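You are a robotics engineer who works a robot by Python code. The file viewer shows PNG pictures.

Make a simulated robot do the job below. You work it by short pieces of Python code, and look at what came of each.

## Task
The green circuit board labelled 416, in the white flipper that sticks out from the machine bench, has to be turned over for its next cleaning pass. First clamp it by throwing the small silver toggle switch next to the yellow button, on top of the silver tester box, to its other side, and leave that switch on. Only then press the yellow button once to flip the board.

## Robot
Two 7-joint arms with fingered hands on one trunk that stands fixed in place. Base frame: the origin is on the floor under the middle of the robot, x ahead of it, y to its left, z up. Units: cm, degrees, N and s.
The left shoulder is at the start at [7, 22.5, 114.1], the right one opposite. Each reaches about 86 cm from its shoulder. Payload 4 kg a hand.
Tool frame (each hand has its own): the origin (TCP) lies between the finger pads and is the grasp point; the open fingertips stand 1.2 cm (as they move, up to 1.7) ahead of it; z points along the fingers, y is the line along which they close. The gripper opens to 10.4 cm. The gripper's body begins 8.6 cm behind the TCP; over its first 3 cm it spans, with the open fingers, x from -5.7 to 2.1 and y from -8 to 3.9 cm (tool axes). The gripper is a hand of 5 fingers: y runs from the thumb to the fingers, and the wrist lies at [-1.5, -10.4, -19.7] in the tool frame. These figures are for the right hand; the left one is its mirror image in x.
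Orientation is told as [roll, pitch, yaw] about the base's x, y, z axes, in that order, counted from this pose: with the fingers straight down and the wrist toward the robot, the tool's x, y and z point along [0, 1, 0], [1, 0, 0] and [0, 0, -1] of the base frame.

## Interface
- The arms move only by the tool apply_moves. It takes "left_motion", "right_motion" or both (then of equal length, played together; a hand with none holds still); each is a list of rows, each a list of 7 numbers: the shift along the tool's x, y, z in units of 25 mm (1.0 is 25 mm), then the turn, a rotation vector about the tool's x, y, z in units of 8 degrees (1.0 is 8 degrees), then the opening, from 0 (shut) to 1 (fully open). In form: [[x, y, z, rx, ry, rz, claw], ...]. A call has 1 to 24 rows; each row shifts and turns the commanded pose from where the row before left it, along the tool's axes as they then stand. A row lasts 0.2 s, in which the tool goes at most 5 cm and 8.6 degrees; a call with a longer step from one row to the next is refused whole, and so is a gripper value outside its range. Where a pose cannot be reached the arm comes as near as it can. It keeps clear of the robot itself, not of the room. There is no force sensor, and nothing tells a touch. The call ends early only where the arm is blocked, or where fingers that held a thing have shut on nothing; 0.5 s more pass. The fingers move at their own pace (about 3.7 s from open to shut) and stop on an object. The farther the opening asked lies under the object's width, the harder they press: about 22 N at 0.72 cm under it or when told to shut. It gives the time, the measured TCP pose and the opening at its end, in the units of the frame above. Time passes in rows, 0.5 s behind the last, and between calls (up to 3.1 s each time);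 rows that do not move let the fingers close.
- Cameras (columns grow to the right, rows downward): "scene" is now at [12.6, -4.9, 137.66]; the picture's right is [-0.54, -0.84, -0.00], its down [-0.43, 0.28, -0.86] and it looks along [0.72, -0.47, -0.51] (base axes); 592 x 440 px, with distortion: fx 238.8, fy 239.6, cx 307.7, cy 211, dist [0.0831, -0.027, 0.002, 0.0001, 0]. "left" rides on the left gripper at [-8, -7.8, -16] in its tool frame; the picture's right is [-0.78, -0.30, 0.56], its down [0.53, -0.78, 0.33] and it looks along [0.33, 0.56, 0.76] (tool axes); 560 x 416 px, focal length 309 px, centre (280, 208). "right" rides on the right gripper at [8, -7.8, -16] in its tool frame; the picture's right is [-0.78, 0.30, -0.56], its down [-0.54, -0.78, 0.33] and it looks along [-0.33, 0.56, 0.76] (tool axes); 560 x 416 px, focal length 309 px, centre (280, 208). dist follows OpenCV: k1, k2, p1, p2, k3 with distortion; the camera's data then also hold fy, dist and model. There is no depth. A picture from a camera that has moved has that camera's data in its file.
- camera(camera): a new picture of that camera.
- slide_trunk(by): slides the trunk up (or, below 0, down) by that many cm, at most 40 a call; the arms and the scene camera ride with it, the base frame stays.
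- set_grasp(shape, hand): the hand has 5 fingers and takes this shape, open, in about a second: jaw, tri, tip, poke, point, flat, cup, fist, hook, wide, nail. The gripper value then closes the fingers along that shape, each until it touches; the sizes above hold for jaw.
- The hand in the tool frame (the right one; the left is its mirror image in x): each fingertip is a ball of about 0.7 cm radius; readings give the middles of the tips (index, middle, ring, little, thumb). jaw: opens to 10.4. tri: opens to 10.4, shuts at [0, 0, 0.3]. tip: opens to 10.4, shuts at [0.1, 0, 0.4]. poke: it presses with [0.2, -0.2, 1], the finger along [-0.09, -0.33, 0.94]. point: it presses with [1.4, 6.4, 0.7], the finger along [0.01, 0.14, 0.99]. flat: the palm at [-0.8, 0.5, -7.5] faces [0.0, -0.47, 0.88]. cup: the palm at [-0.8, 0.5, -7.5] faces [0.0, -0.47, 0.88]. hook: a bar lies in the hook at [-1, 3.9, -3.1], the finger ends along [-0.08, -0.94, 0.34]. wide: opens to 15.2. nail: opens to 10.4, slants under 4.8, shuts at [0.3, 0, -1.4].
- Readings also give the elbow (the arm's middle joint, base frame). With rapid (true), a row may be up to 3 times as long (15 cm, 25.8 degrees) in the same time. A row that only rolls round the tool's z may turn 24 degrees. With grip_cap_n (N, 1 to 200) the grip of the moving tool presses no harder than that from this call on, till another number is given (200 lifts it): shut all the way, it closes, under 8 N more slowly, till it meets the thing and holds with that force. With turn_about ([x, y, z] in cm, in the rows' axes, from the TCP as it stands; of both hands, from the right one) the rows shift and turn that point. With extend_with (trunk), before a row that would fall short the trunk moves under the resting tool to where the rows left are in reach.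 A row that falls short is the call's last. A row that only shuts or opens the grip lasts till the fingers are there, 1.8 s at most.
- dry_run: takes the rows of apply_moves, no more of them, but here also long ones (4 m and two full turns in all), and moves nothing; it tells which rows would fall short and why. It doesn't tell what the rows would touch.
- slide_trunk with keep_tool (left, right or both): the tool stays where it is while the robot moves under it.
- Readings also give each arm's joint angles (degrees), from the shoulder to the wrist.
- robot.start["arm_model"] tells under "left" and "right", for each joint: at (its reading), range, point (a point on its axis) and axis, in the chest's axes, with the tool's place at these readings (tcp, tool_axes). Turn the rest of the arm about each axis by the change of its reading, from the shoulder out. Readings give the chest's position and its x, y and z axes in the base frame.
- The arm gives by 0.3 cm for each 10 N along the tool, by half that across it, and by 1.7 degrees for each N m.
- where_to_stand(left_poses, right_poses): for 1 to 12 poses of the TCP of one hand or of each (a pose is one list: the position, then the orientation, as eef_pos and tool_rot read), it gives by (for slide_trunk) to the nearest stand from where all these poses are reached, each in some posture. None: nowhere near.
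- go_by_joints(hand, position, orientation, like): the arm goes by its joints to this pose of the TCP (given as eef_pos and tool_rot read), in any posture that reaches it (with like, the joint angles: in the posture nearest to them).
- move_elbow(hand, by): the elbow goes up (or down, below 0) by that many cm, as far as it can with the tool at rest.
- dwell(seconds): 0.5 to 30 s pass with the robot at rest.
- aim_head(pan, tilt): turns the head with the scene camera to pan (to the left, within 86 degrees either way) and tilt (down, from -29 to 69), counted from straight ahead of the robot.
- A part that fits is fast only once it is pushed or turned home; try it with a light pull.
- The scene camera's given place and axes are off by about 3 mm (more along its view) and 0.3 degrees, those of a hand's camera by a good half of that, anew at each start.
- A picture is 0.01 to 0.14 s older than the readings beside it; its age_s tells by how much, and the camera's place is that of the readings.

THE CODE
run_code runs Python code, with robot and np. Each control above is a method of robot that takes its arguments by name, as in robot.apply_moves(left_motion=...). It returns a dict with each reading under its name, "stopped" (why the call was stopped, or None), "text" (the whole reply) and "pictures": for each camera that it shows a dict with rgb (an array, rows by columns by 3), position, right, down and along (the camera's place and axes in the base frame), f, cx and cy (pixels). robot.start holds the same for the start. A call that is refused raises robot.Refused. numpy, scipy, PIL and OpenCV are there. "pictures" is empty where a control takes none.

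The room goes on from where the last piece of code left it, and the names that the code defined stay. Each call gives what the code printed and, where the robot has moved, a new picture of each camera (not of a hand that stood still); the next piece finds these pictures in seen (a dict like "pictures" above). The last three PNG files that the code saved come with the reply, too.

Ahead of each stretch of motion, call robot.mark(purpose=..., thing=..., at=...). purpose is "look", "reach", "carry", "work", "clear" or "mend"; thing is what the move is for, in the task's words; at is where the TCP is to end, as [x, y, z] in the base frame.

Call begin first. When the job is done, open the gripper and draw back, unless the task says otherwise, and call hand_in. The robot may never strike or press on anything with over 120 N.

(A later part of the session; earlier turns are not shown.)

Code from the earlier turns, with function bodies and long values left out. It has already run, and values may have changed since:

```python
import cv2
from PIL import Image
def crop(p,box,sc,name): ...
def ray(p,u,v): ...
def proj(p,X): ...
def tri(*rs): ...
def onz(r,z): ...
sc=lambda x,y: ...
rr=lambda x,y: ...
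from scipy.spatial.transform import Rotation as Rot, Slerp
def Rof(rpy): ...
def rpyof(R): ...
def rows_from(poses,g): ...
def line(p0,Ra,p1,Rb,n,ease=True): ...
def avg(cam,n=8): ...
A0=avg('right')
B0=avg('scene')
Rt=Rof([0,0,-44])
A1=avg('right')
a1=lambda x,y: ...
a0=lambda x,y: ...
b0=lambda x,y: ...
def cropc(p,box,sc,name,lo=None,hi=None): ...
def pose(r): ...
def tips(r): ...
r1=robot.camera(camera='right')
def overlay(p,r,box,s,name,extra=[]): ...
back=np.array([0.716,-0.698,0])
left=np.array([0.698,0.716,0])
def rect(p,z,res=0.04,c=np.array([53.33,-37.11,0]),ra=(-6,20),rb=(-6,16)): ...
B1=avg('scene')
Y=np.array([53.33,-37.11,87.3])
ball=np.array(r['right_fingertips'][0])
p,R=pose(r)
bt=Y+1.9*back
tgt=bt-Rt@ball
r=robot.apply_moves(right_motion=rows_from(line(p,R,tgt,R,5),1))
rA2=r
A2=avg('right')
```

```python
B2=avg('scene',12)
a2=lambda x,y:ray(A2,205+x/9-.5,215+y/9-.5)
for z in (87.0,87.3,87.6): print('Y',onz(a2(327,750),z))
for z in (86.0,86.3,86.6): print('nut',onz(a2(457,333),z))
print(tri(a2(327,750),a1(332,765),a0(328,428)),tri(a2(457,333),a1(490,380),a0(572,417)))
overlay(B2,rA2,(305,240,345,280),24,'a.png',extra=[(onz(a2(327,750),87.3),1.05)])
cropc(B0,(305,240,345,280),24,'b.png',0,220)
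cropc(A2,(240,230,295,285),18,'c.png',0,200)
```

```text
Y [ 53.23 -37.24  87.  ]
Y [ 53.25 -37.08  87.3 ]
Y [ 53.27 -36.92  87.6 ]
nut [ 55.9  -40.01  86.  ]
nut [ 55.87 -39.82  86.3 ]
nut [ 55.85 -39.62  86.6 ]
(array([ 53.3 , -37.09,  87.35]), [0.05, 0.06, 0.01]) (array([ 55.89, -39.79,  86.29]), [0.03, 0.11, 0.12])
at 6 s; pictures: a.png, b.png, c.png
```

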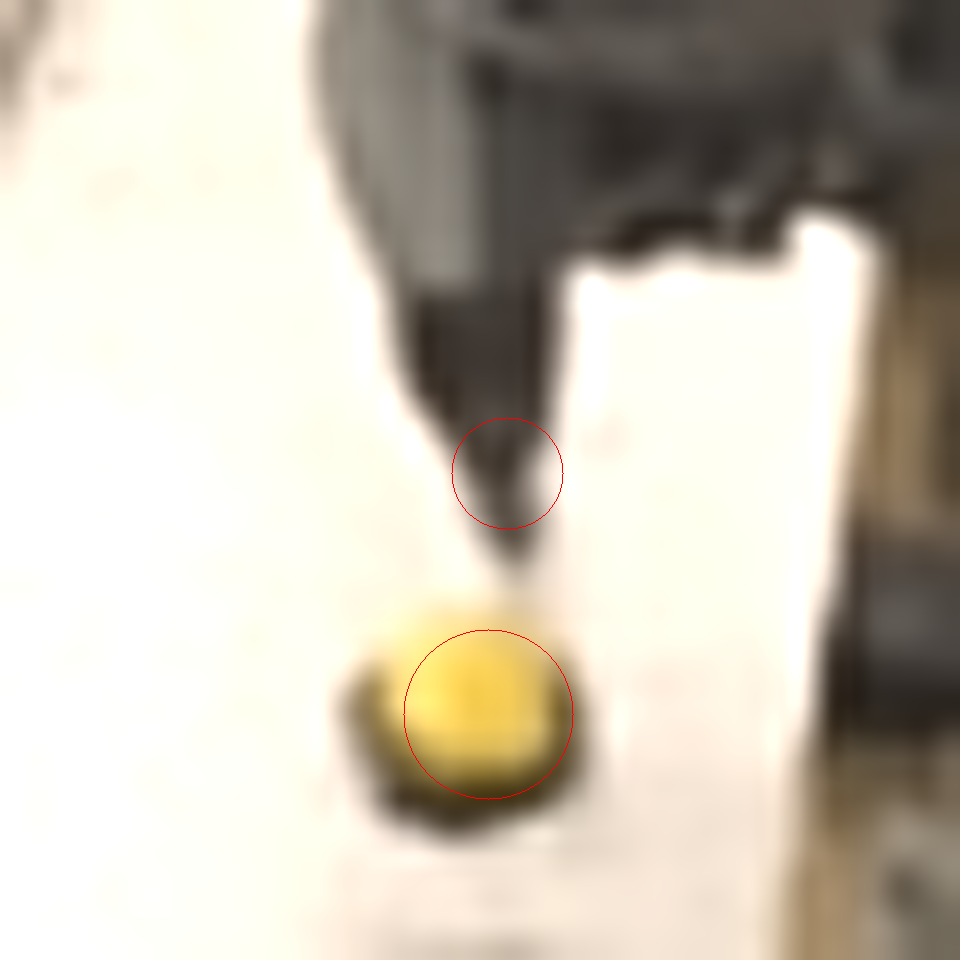

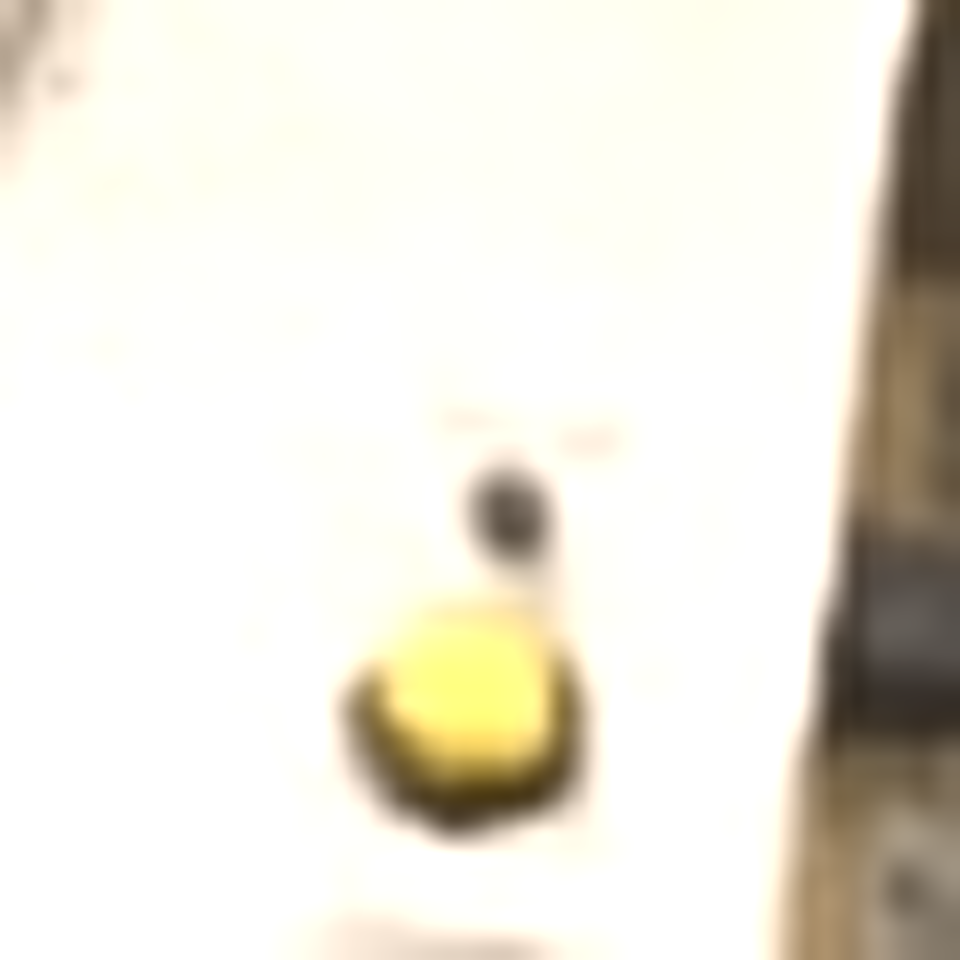

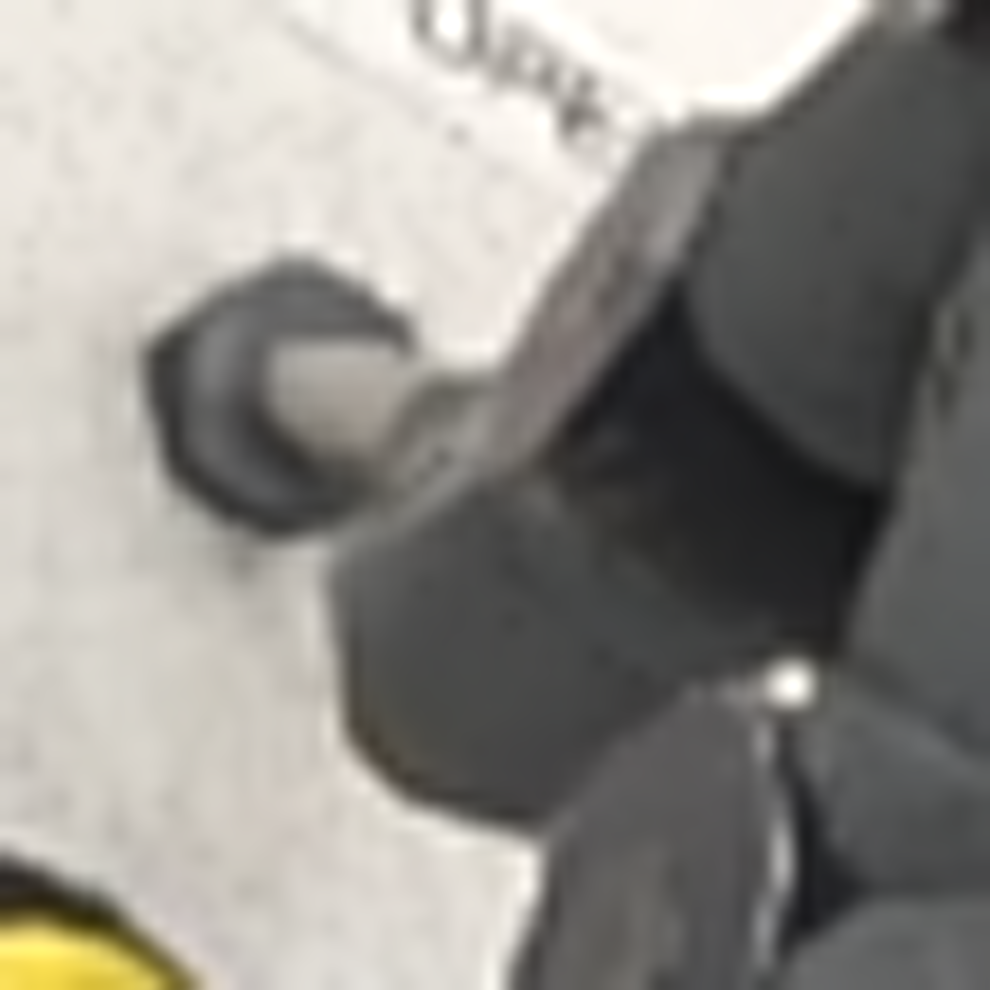

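```python
p,R=pose(r); b=tips(r)[0]
p1=p-0.18*left-0.15*back+[0,0,87.8-b[2]]
p2=p1+1.38*back
robot.mark(purpose="work",thing="small silver toggle switch",at=p2.tolist())
pm=p-0.15*left-0.15*back+[0,0,-0.6]
path=[(p,R),(pm,R),((pm+p1)/2,R),(p1,R)]+line(p1,R,p2,R,5,ease=False)[1:]
r=robot.apply_moves(right_motion=rows_from(path,1)); print(r['stopped'],r['right_eef_pos'],r['right_tool_rot'],r['right_fingertips'],p2,tips(r)[0])
rA3=r
A3=avg('right',4); B3=avg('scene',8)
cropc(A3,(205,215,305,335),8,'a.png',0,220); cropc(B3,(350,205,470,285),8,'c.png',0,255)
```

```text
None [55.41, -39.43, 88.22] [-0.2, 0.0, -43.7] [[0.21, 0.12, 0.29], [-0.87, -0.24, -4.7], [-2.47, -0.67, -5.53], [-3.66, -0.97, -6.18], [0.49, -0.25, -4.14]] [ 55.46 -39.68  88.06] [ 55.64 -39.36  87.93]
at 8 s; pictures: scene, right, a.png, c.png
```

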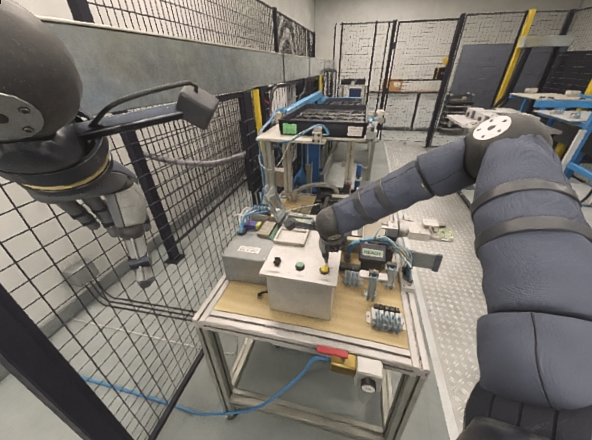

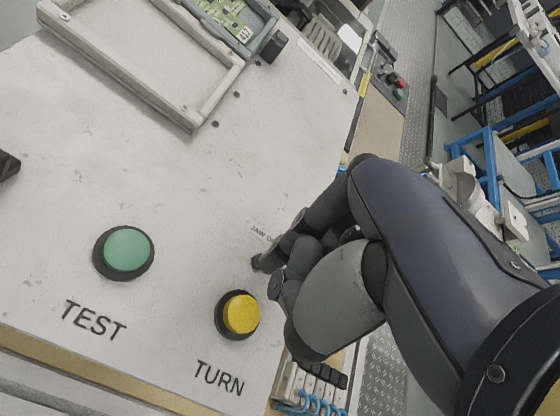

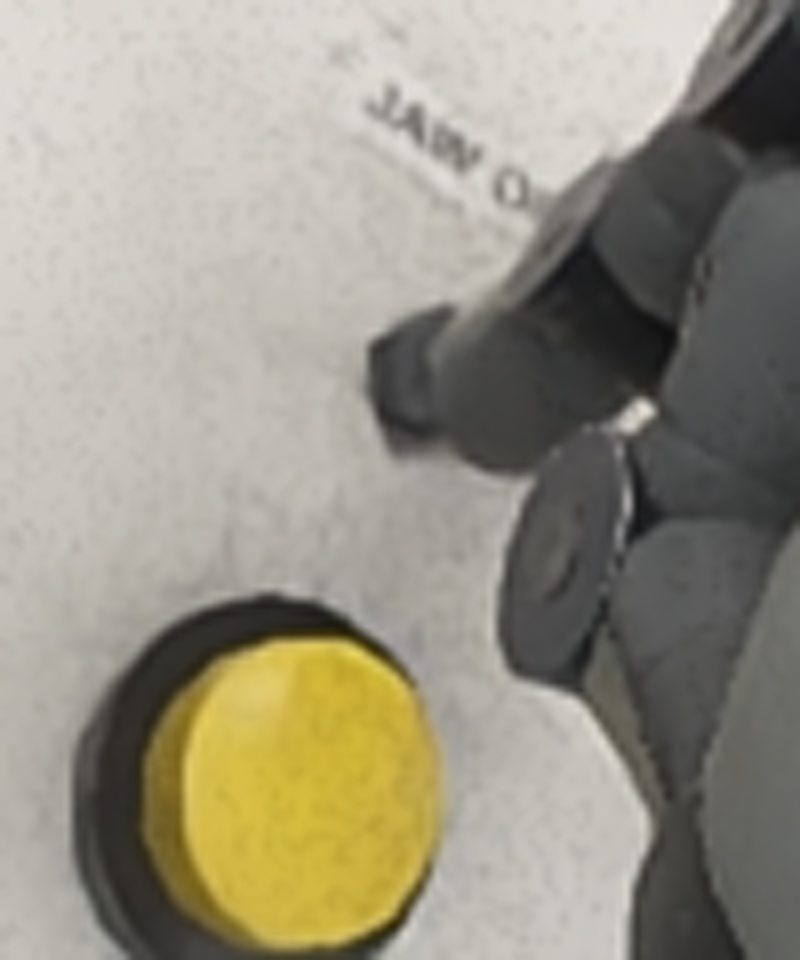

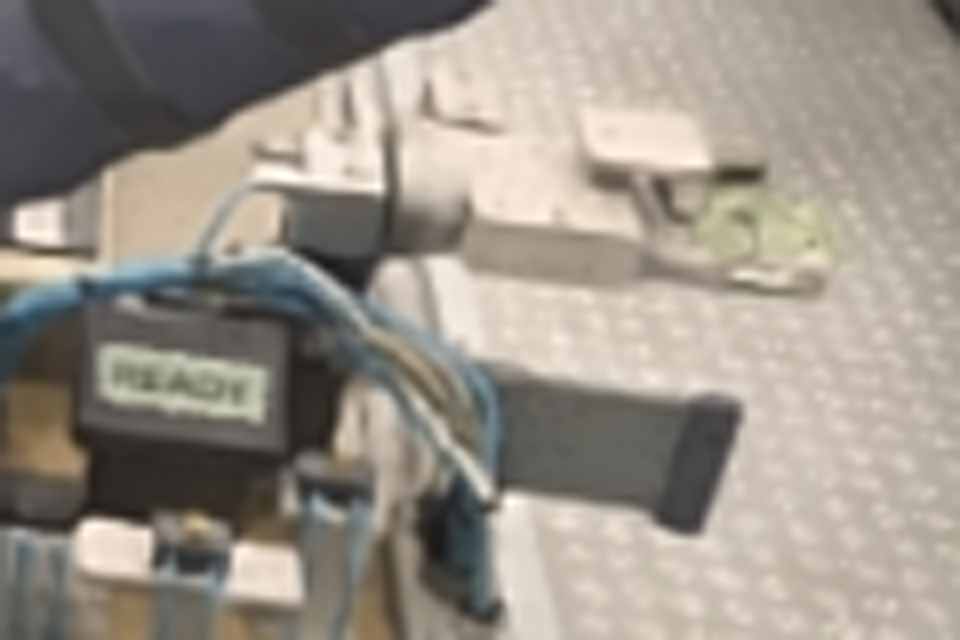

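```python
A3=avg('right',8); B3=avg('scene',12)
x=cropc(B2,(395,210,460,250),14,'a.png',40,240); y=cropc(B3,(395,210,460,250),14,'a.png',40,240)
Image.fromarray(np.vstack([x,y])).save('a.png')
x=cropc(A2,(410,145,540,265),6,'b.png',0,240); y=cropc(A3,(415,145,545,265),6,'b.png',0,240)
Image.fromarray(np.hstack([x,y])).save('b.png')
cropc(A3,(240,230,295,285),18,'c.png',0,200)
```

```text
at 8 s; pictures: a.png, b.png, c.png
```

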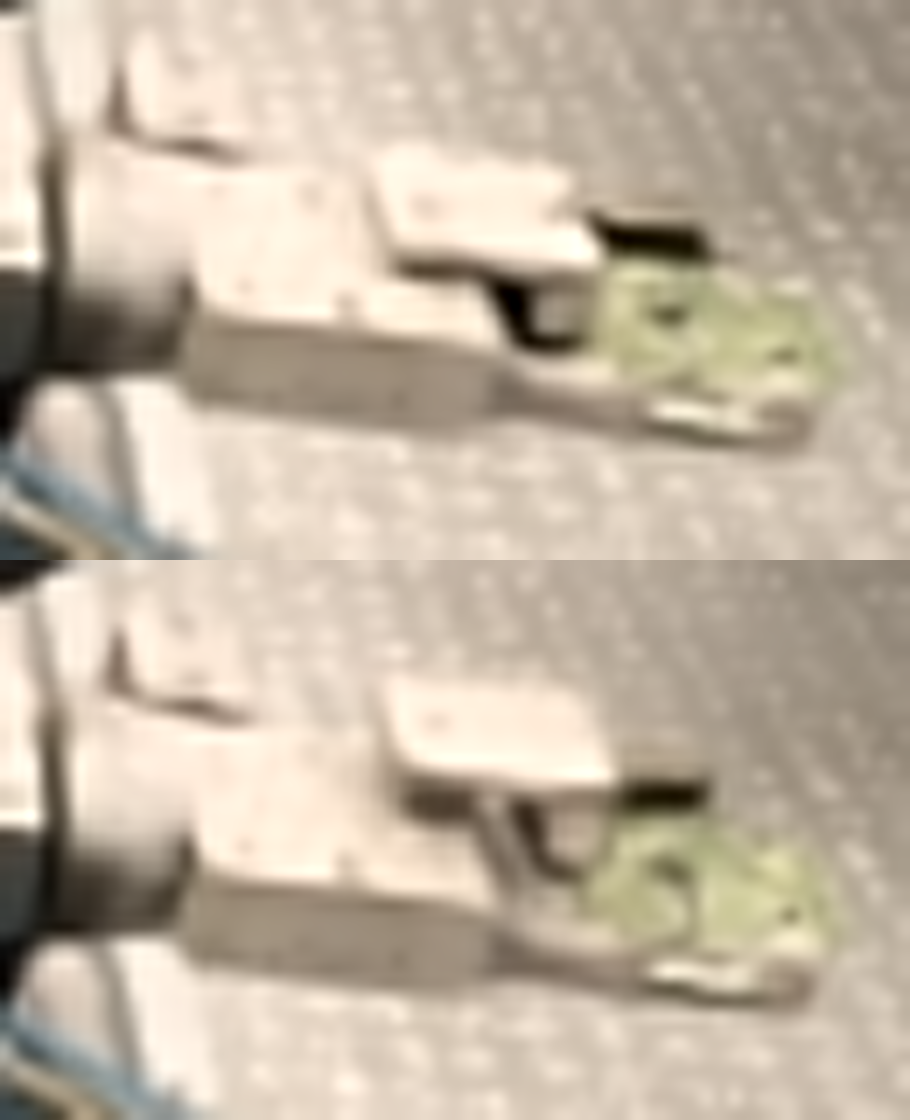

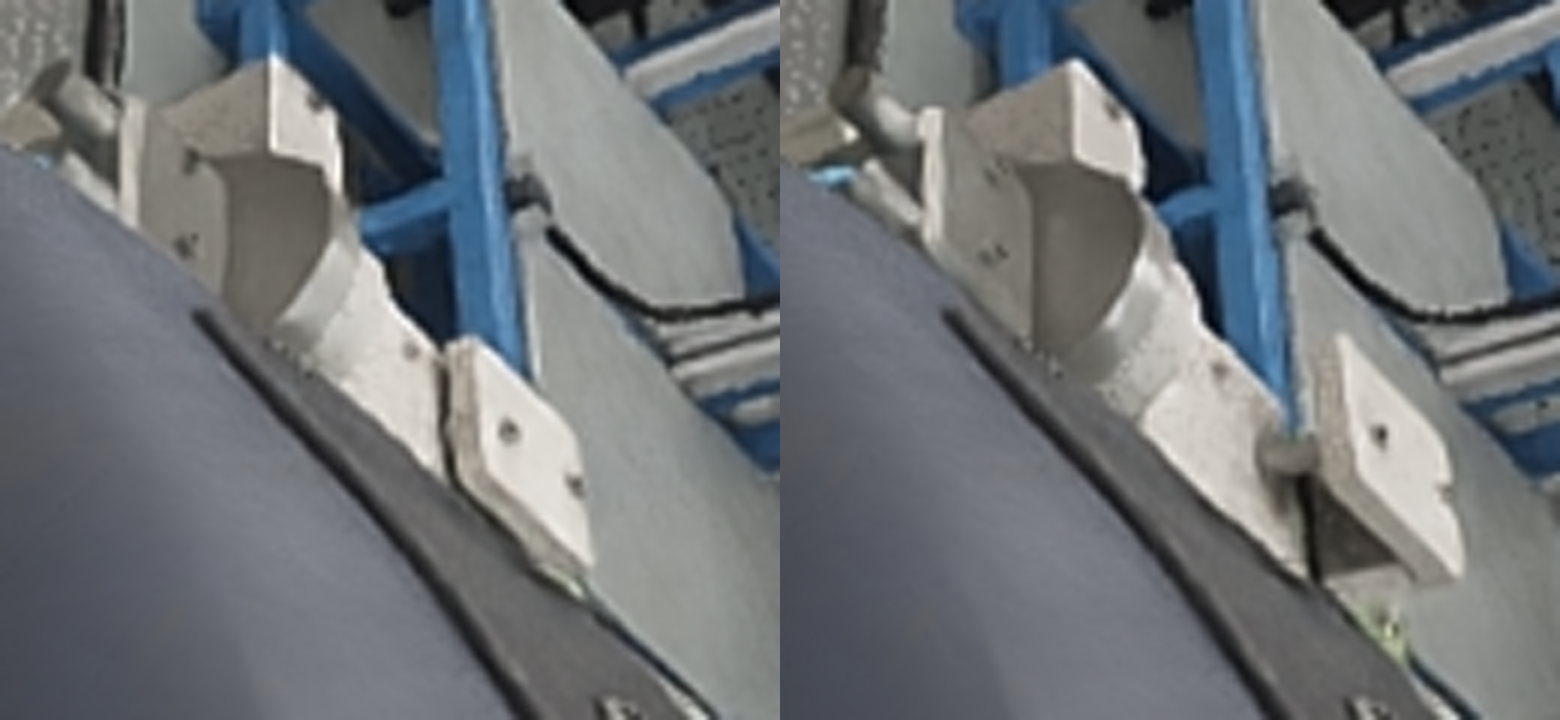

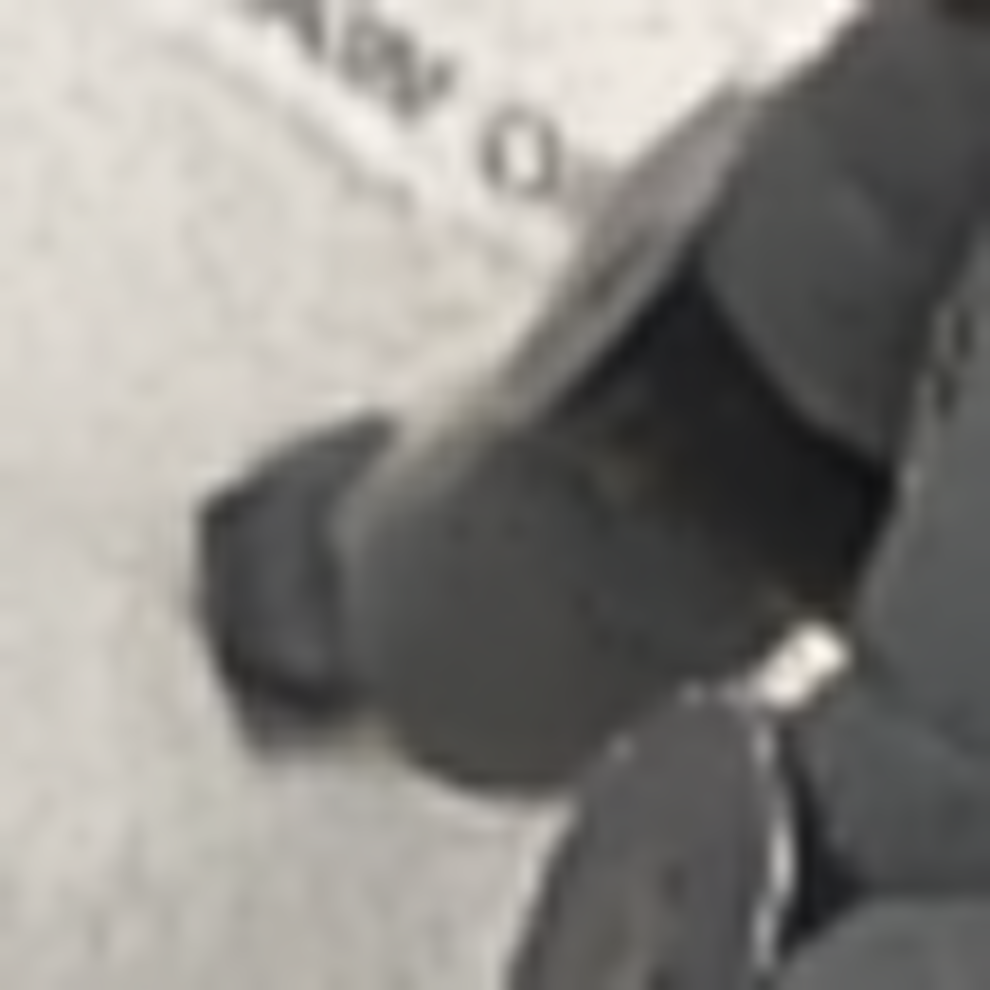

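```python
cropc(A0,(325,300,425,390),10,'a.png',0,230)
s2=lambda x,y:ray(B2,395+x/14-.5,210+y/14-.5)
s3=lambda x,y:ray(B3,395+x/14-.5,210+(y-560)/14-.5)
h2=lambda x,y:ray(A2,410+x/6-.5,145+y/6-.5)
h3=lambda x,y:ray(A3,415+(x-780)/6-.5,145+y/6-.5)
print('screw before',tri(s2(428,207),h2(509,430)),'after',tri(s3(436,720),h3(1381,433)))
print('board',tri(s2(740,335),ray(A0,372,346)))
q=robot.camera(camera='right')['pictures']['right']; cropc(q,(240,230,295,285),18,'c.png',0,200)
cropc(A3,(480,185,550,270),13,'b.png',0,240)
```

```text
screw before (array([ 50.94, -80.12,  88.45]), [0.28, 0.28]) after (array([ 51.2 , -80.39,  89.6 ]), [0.32, 0.32])
board (array([ 45.18, -84.44,  86.69]), [0.22, 0.22])
at 8 s; pictures: a.png, c.png, b.png
```

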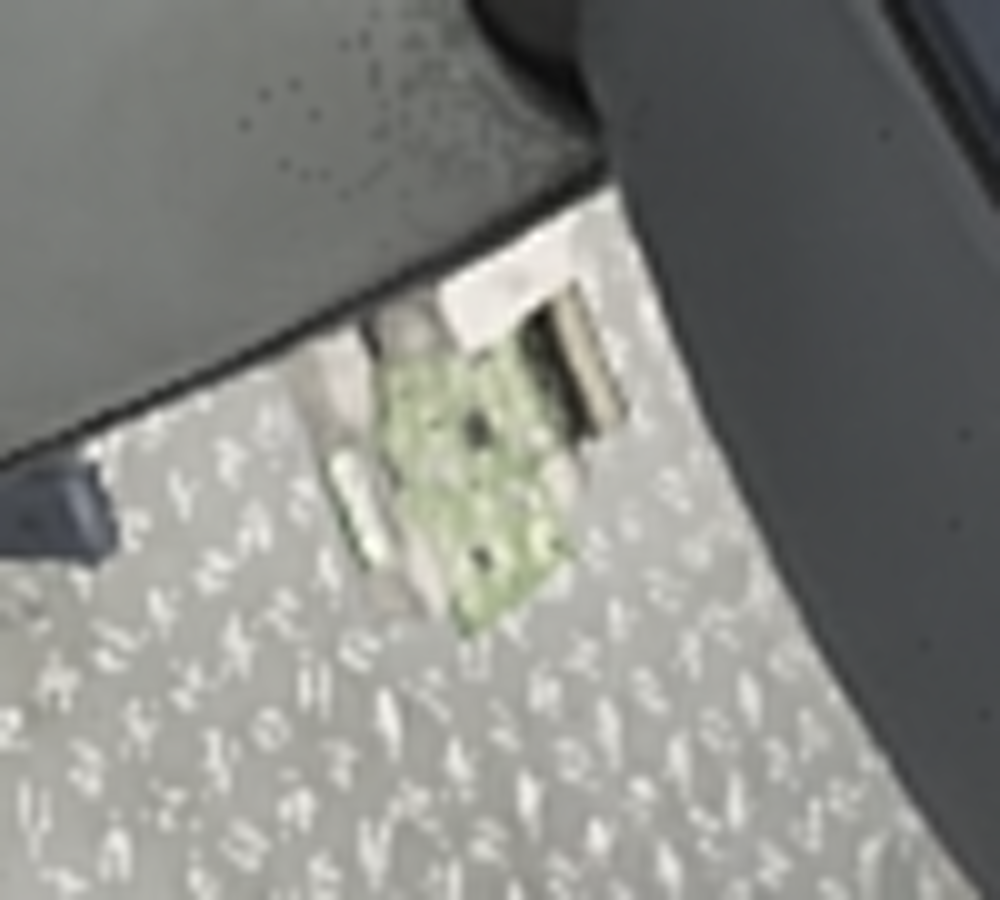

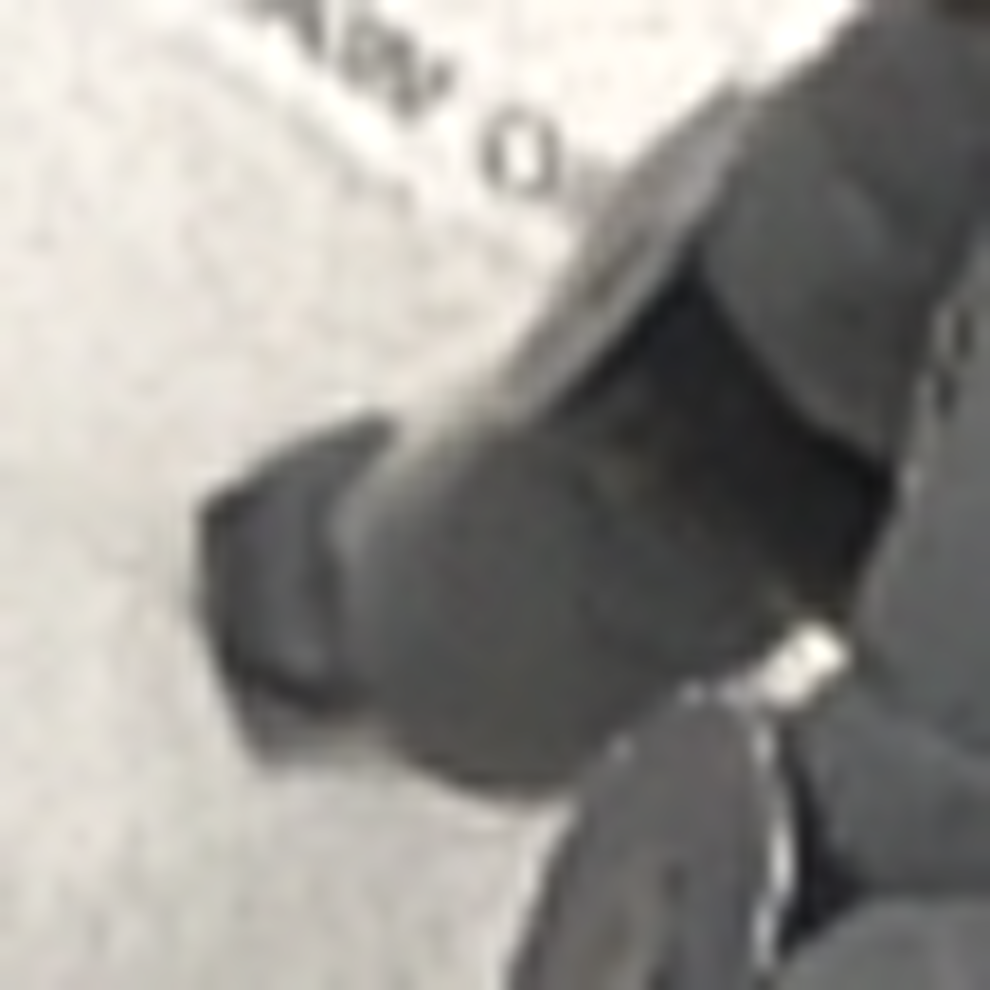

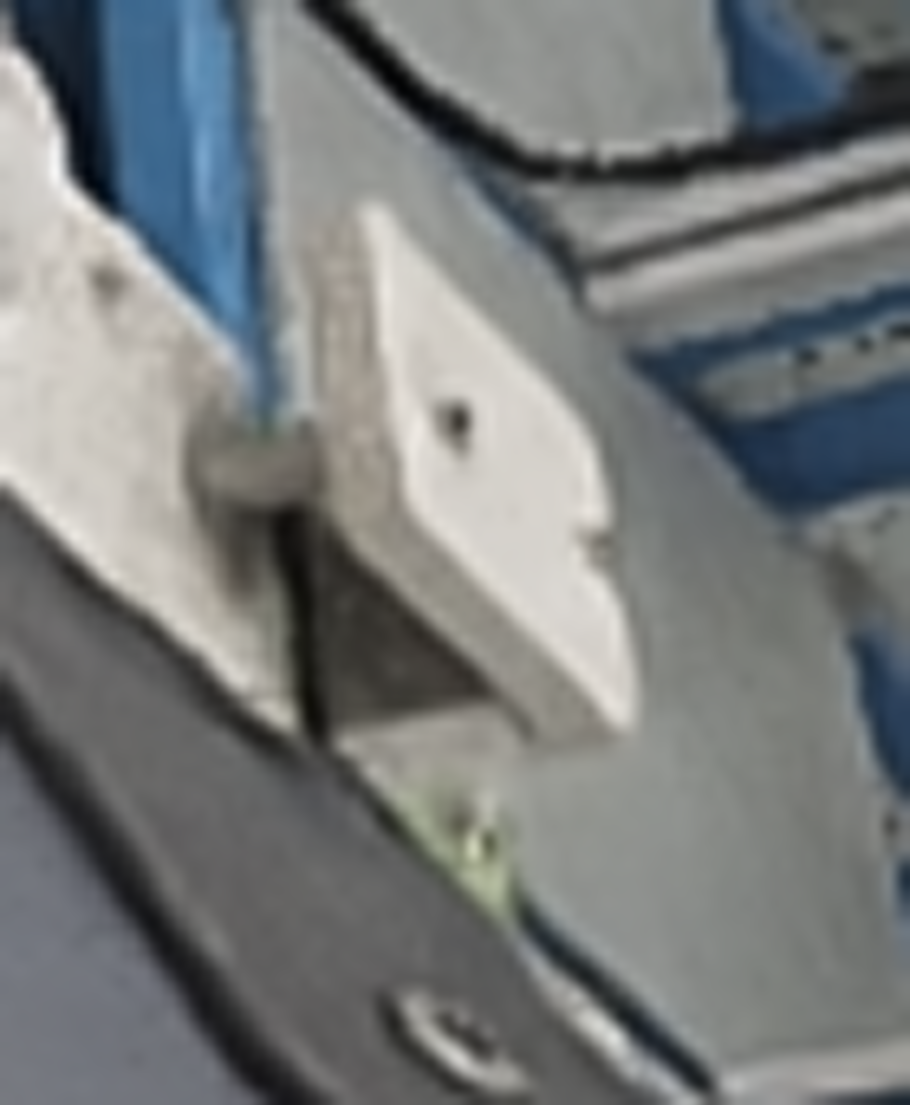

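```python
Bd=np.array([46.5,-83,87.])
camt=np.array([8,-7.8,-16.]); cr=np.array([-0.78,0.30,-0.56]); cd=np.array([-0.54,-0.78,0.33]); ca=np.array([-0.33,0.56,0.76])
def campose(p,R): return dict(position=p+R@camt,right=R@cr,down=R@cd,along=R@ca,f=308.7,cx=280.,cy=208.)
print('display',tri(sc(665,315),ray(A0,288,260)),'bracket end',tri(sc(995,330),ray(A0,333,350)),'cable',tri(sc(600,255),rr(900,810)))
p,R=pose(r)
for rpy,tp in [([0,0,-44],[35,-77,95]),([-20,-10,-44],[35,-80,96]),([-25,-15,-30],[36,-82,96]),([-30,-20,-30],[33,-81,94]),([-30,-15,-44],[30,-82,94]),([-35,-15,-20],[33,-84,94])]:
    Rl=Rof(rpy); c=campose(np.array(tp,float),Rl); d=c['position']-Bd
    print(rpy,tp,'cam',c['position'],'front,left,up',-d@back,d@left,d[2],'px',proj(c,Bd),'wrist',tp+Rl@[-1.5,-10.4,-19.7])
    print(robot.dry_run(right_motion=rows_from([(p,R)]+line(p+[0,0,5],R,tp,Rl,12),1))['text'])
```

```text
display (array([ 56.  , -60.89,  80.53]), [0.26, 0.26]) bracket end (array([ 42.42, -78.19,  81.35]), [0.26, 0.26]) cable (array([ 58.69, -55.05,  87.31]), [0.73, 0.73])
[0, 0, -44] [35, -77, 95] cam [ 34.95 -65.83 111.  ] front,left,up 20.259157248160154 4.23150517535849 24.0 px [240.25 152.93] wrist [ 26.48 -70.85 114.7 ]
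every row is in reach
right fingertips at the last pose, as now bent (base frame): [[35.1, -76.9, 94.6], [34.0, -77.4, 99.6], [32.6, -78.3, 100.4], [31.6, -79.0, 101.1], [35.1, -76.4, 99.0]]
[-20, -10, -44] [35, -80, 96] cam [ 36.96 -63.84 106.76] front,left,up 20.20575024099205 7.0634346995154225 19.757616757903392 px [172.88 145.33] wrist [ 28.96 -66.76 112.93]
every row is in reach
right fingertips at the last pose, as now bent (base frame): [[35.0, -80.1, 95.6], [34.5, -78.7, 100.5], [33.2, -79.1, 101.7], [32.3, -79.5, 102.7], [35.5, -78.0, 99.5]]
[-25, -15, -30] [36, -82, 96] cam [ 33.99 -64.66 104.72] front,left,up 21.76012079602963 4.399531700758595 17.72228586783595 px [166.69 162.99] wrist [ 26.64 -68.55 111.17]
every row is in reach
right fingertips at the last pose, as now bent (base frame): [[36.0, -82.1, 95.6], [35.1, -80.2, 100.3], [33.9, -80.8, 101.6], [33.1, -81.3, 102.6], [35.9, -79.4, 99.2]]
[-30, -20, -30] [33, -81, 94] cam [ 31.2  -62.72 100.59] front,left,up 25.11135351378335 3.8379685432750192 13.594235300506128 px [174.67 127.53] wrist [ 23.54 -65.66 107.18]
every row is in reach
right fingertips at the last pose, as now bent (base frame): [[33.0, -81.1, 93.6], [32.0, -78.7, 98.1], [30.8, -79.1, 99.3], [29.9, -79.4, 100.4], [32.9, -78.1, 96.9]]
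[-30, -15, -44] [30, -82, 94] cam [ 33.12 -64.26 101.5 ] front,left,up 22.66694628899504 4.078351088366196 14.501769002848988 px [140.25  56.27] wrist [ 25.4  -65.67 108.51]
every row is in reach
right fingertips at the last pose, as now bent (base frame): [[30.0, -82.1, 93.6], [29.9, -79.8, 98.2], [28.6, -80.0, 99.5], [27.8, -80.2, 100.6], [30.8, -79.4, 96.9]]
[-35, -15, -20] [33, -84, 94] cam [ 29.23 -65.89 100.21] front,left,up 24.310908947172496 0.1972512369646985 13.208794946201323 px [180.44 106.73] wrist [ 22.87 -69.6  107.73]
every row is in reach
right fingertips at the last pose, as now bent (base frame): [[33.0, -84.1, 93.6], [32.1, -81.7, 98.0], [31.1, -82.2, 99.5], [30.4, -82.6, 100.6], [32.8, -81.0, 96.7]]
at 8 s; pictures: scene
```

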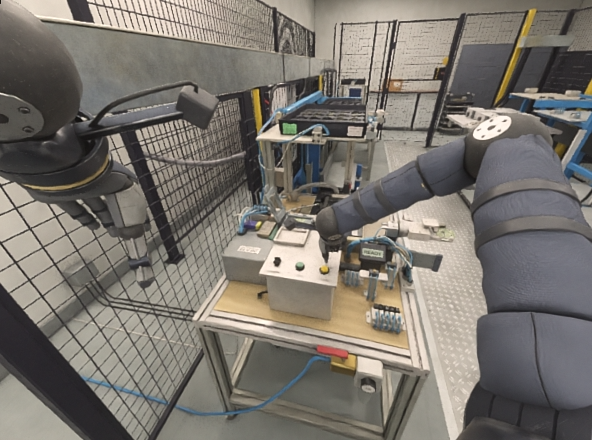

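```python
def bez(P,Ra,Rb,n,r0=0.0,r1=1.0):
    P=[np.array(x,float) for x in P]; s=Slerp([0,1],Rot.from_matrix([Ra,Rb]))
    u=np.linspace(0,1,400)[:,None]
    C=(1-u)**3*P[0]+3*(1-u)**2*u*P[1]+3*(1-u)*u**2*P[2]+u**3*P[3]
    L=np.r_[0,np.cumsum(np.linalg.norm(np.diff(C,axis=0),axis=1))]; L/=L[-1]
    t=np.linspace(0,1,n+1); t=0.4*t+0.6*(3*t**2-2*t**3)
    return [(np.array([np.interp(a,L,C[:,k]) for k in range(3)]),s(float(np.clip((a-r0)/(r1-r0),0,1))).as_matrix()) for a in t]
p,R=pose(r); Rpress=R.copy()
pl=np.array([36,-83,94.]); Rl=Rof([-30,-15,-25])
pa=p-0.5*back+[0,0,0.4]
path=[(p,R)]+bez([pa,pa-3*back+[0,0,13],[41,-66,97],pl],R,Rl,16,0.08,1)
rows=rows_from(path,1); print(np.array([x[0] for x in path]), max(np.linalg.norm(x[:3])*2.5 for x in rows))
robot.mark(purpose="look",thing="green circuit board 416 in the white flipper",at=pl.tolist())
r=robot.apply_moves(right_motion=rows); print(r['stopped'],r['right_eef_pos'],r['right_tool_rot'],r['right_fingertips'],r['right_elbow'])
rA4=r
A4=avg('right',8); B4=avg('scene',8)
u,v=proj(A4,Bd); box4=(max(int(u)-110,0),max(int(v)-90,0),int(u)+110,int(v)+90); print(box4)
cropc(A4,box4,6,'a.png',0,230); cropc(B4,(305,240,345,280),24,'b.png',0,255)
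```

```text
[[ 55.41 -39.43  88.22]
 [ 55.05 -39.08  88.62]
 [ 54.71 -38.98  90.25]
 [ 53.97 -39.5   92.38]
 [ 52.78 -41.13  94.4 ]
 [ 51.29 -43.74  95.84]
 [ 49.68 -46.97  96.72]
 [ 48.03 -50.57  97.18]
 [ 46.37 -54.41  97.31]
 [ 44.75 -58.35  97.22]
 [ 43.18 -62.31  96.94]
 [ 41.7  -66.2   96.55]
 [ 40.33 -69.92  96.09]
 [ 39.1  -73.39  95.59]
 [ 38.04 -76.53  95.1 ]
 [ 37.16 -79.23  94.65]
 [ 36.47 -81.42  94.28]
 [ 36.   -83.    94.  ]] 4.270408972469125
None [35.61, -83.05, 93.8] [-29.9, -14.7, -25.1] [[0.21, 0.12, 0.29], [-0.87, -0.24, -4.7], [-2.47, -0.67, -5.53], [-3.66, -0.97, -6.18], [0.49, -0.25, -4.14]] [4.33, -53.95, 124.86]
(73, 53, 293, 233)
at 12 s; pictures: scene, right, a.png, b.png
```

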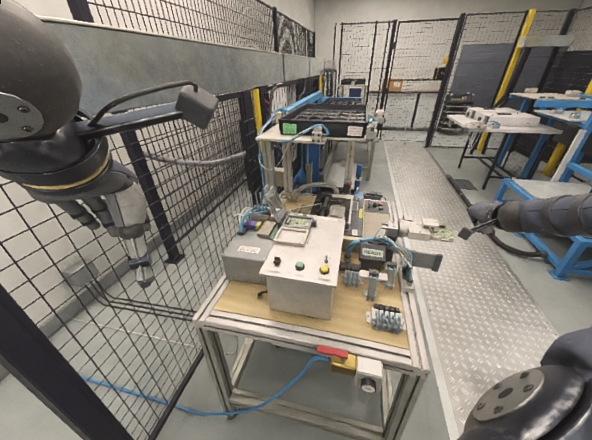

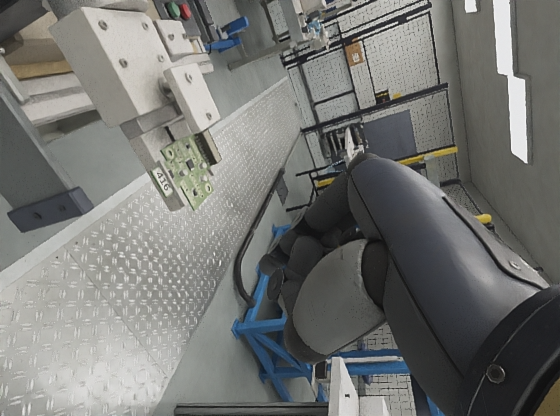

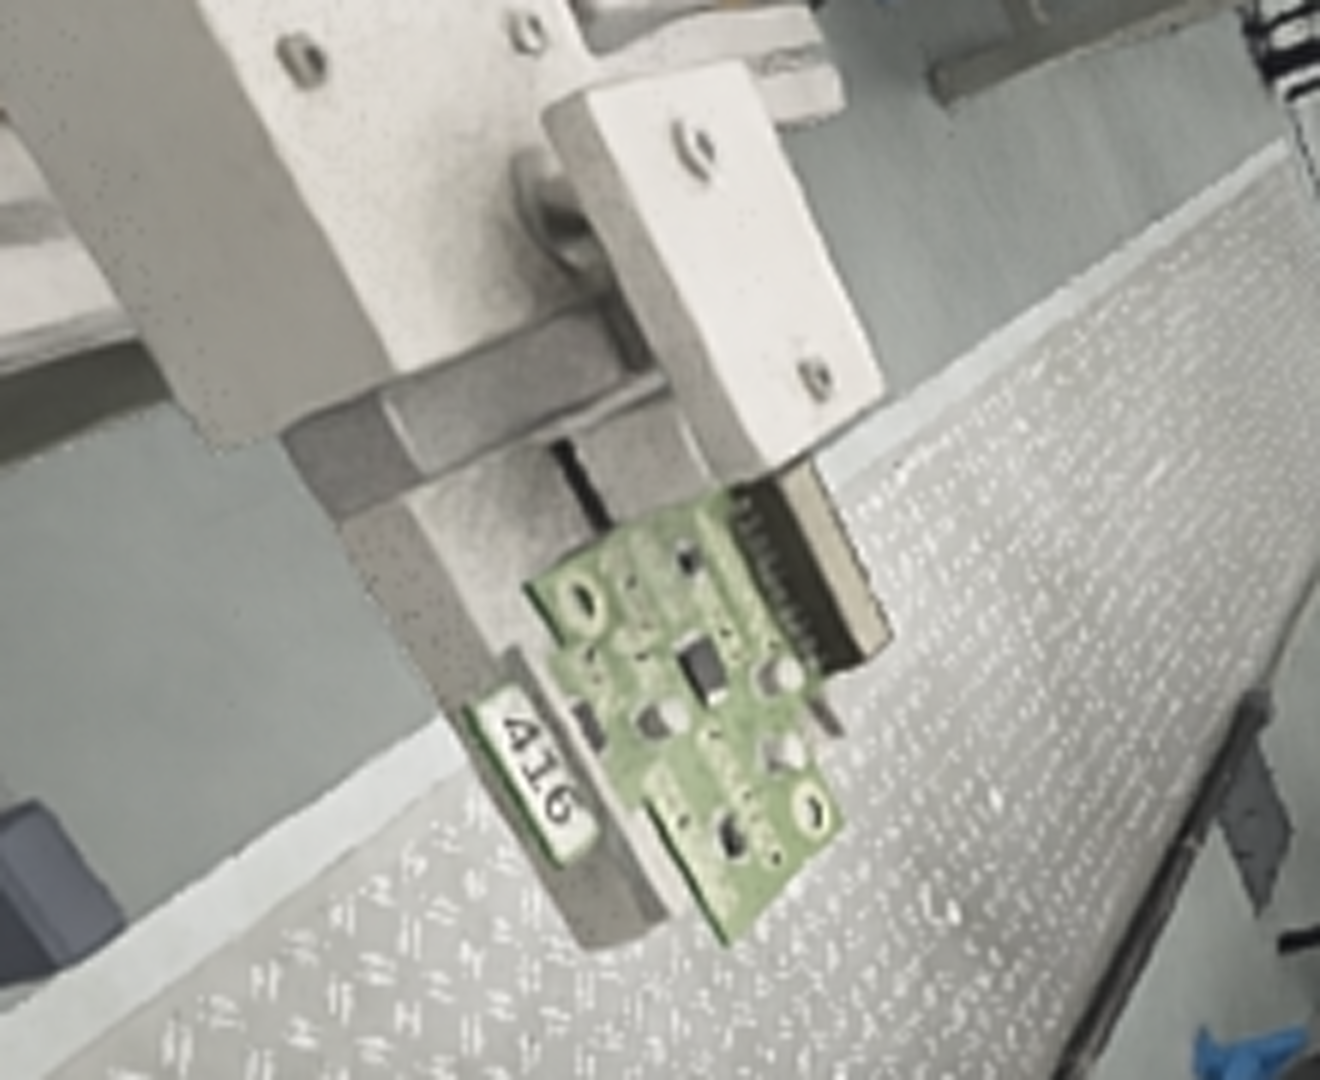

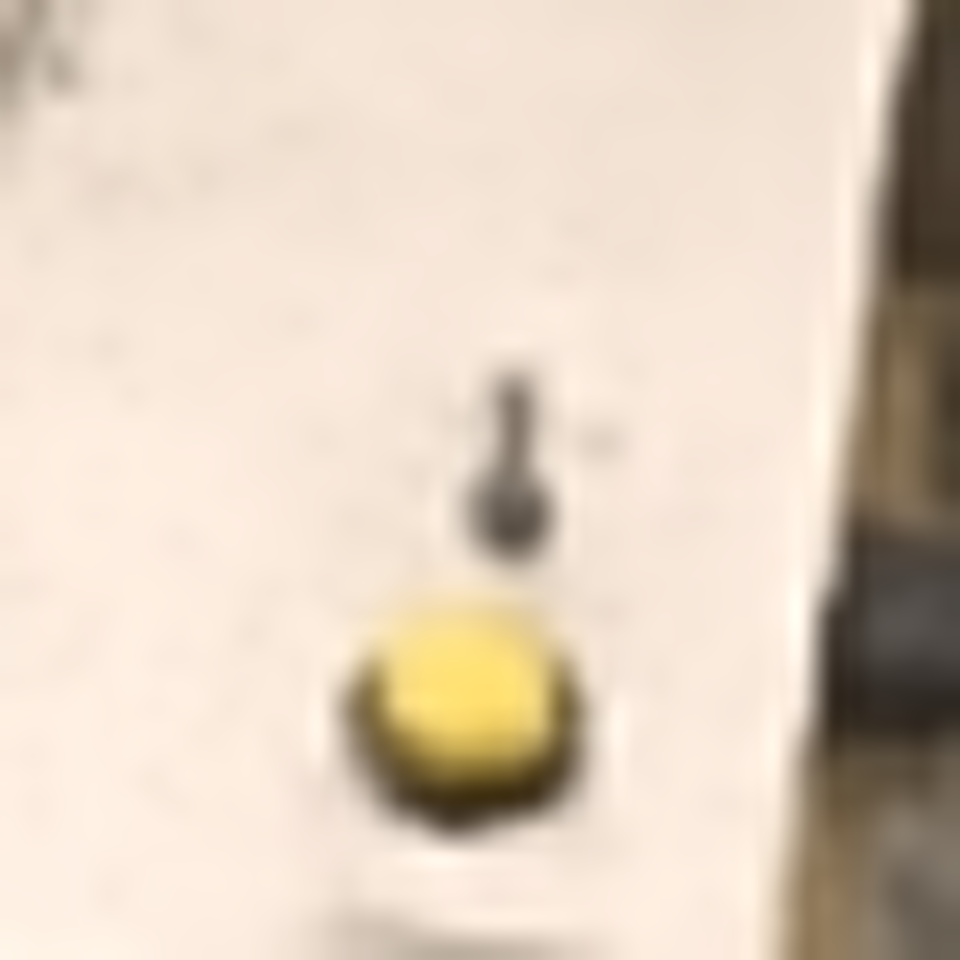

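```python
def upright(p,X,fov_cm,name,W=1400,H=900,lo=0,hi=230):
    o=np.array(p['position']); a=np.array(X)-o; D=np.linalg.norm(a); a/=D
    rt=np.cross(a,[0,0,1]); rt/=np.linalg.norm(rt); dn=np.cross(a,rt)
    xs=(np.arange(W)-W/2)*fov_cm/W; ys=(np.arange(H)-H/2)*fov_cm/W
    d=a*D+xs[None,:,None]*rt+ys[:,None,None]*dn
    cc=np.stack([d@p['right'],d@p['down'],d@p['along']],-1)
    K=np.array([[p['f'],0,p['cx']],[0,p.get('fy',p['f']),p['cy']],[0,0,1.]])
    uv=cv2.projectPoints(cc.reshape(-1,3),np.zeros(3),np.zeros(3),K,np.array(p.get('dist',np.zeros(5))))[0].reshape(H,W,2).astype(np.float32)
    im=cv2.remap(np.array(p['rgb'],np.float32),uv[...,0],uv[...,1],cv2.INTER_LANCZOS4)
    Image.fromarray((np.clip((im-lo)/(hi-lo),0,1)*255).astype(np.uint8)).save(name)
A4=avg('right',16)
upright(A4,[47,-83,87],14,'a.png')
```

```text
at 12 s; pictures: a.png
```

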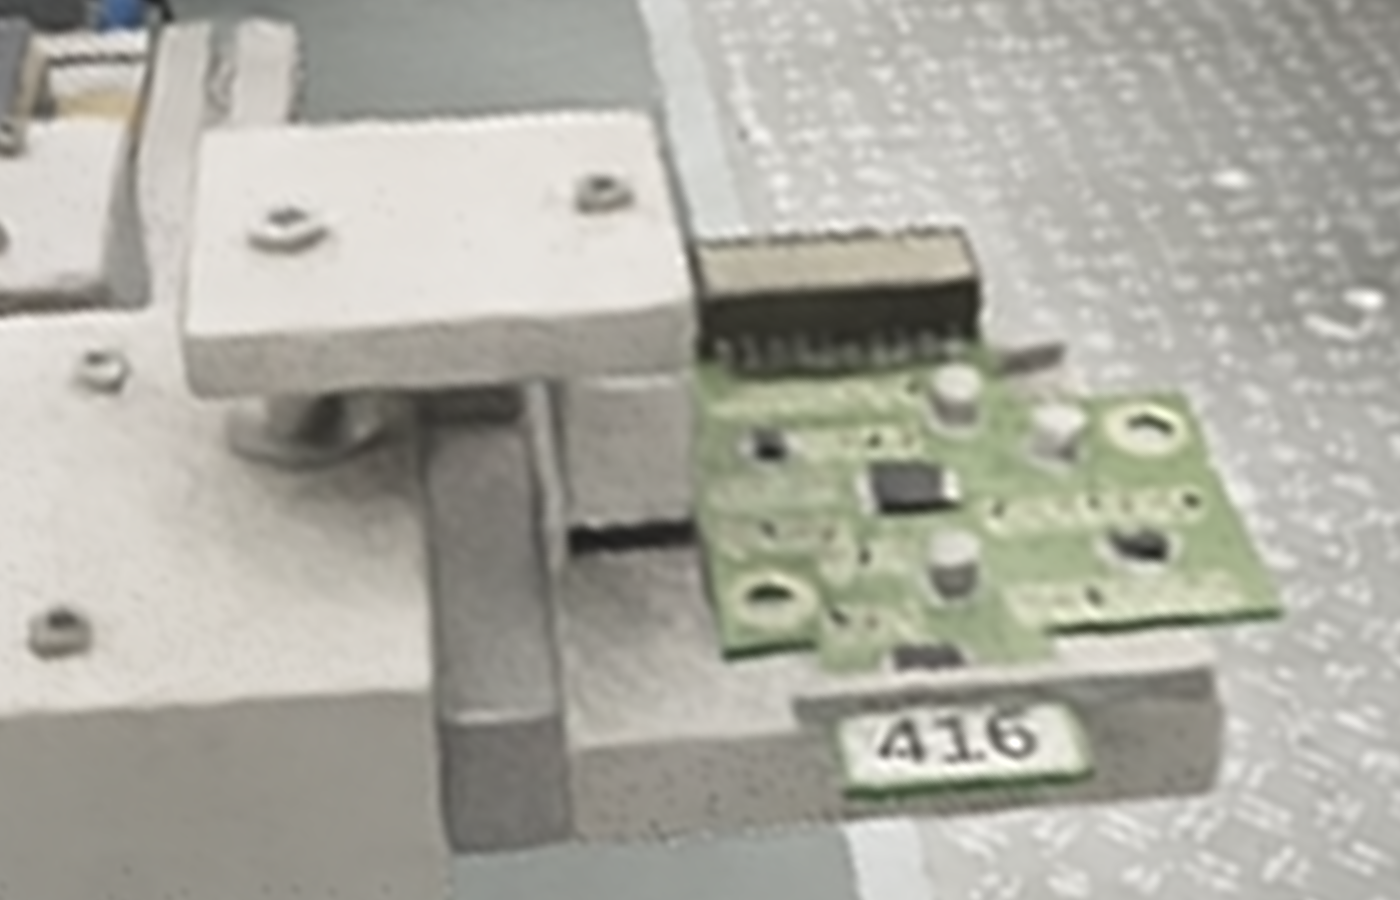

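```python
p,R=pose(r)
ball=np.array([0.24,0.03,0.28])
Y=np.array([53.3,-37.09,87.33])
ph=Y+[0,0,2.3]-Rpress@ball
path=bez([p,[41,-66,97],ph+[-1,0,12],ph],R,Rpress,16,0,0.9)
rows=rows_from(path,1); print(max(np.linalg.norm(x[:3])*2.5 for x in rows), np.array([x[0] for x in path[-5:]]))
robot.mark(purpose="reach",thing="yellow button",at=ph.tolist())
r=robot.apply_moves(right_motion=rows); print(r['stopped'],r['right_eef_pos'],r['right_tool_rot'],r['right_fingertips'],r['right_elbow'],ph,tips(r)[0])
rA5=r
A5=avg('right',6); B5=avg('scene',6)
overlay(A5,r,(215,190,315,300),9,'a.png',extra=[(Y,1.05),([55.89,-39.8,86.3],0.55)])
```

```text
4.277923329140257 [[ 50.14 -43.37  96.5 ]
 [ 51.37 -40.5   95.31]
 [ 52.33 -38.44  93.56]
 [ 52.89 -37.44  91.56]
 [ 53.11 -37.24  89.91]]
None [53.46, -37.24, 90.02] [-0.1, -0.4, -43.9] [[0.21, 0.12, 0.29], [-0.87, -0.24, -4.7], [-2.47, -0.67, -5.53], [-3.66, -0.97, -6.18], [0.49, -0.25, -4.14]] [25.02, -46.23, 128.47] [ 53.11 -37.24  89.91] [ 53.69 -37.17  89.73]
at 16 s; pictures: scene, right, a.png
```

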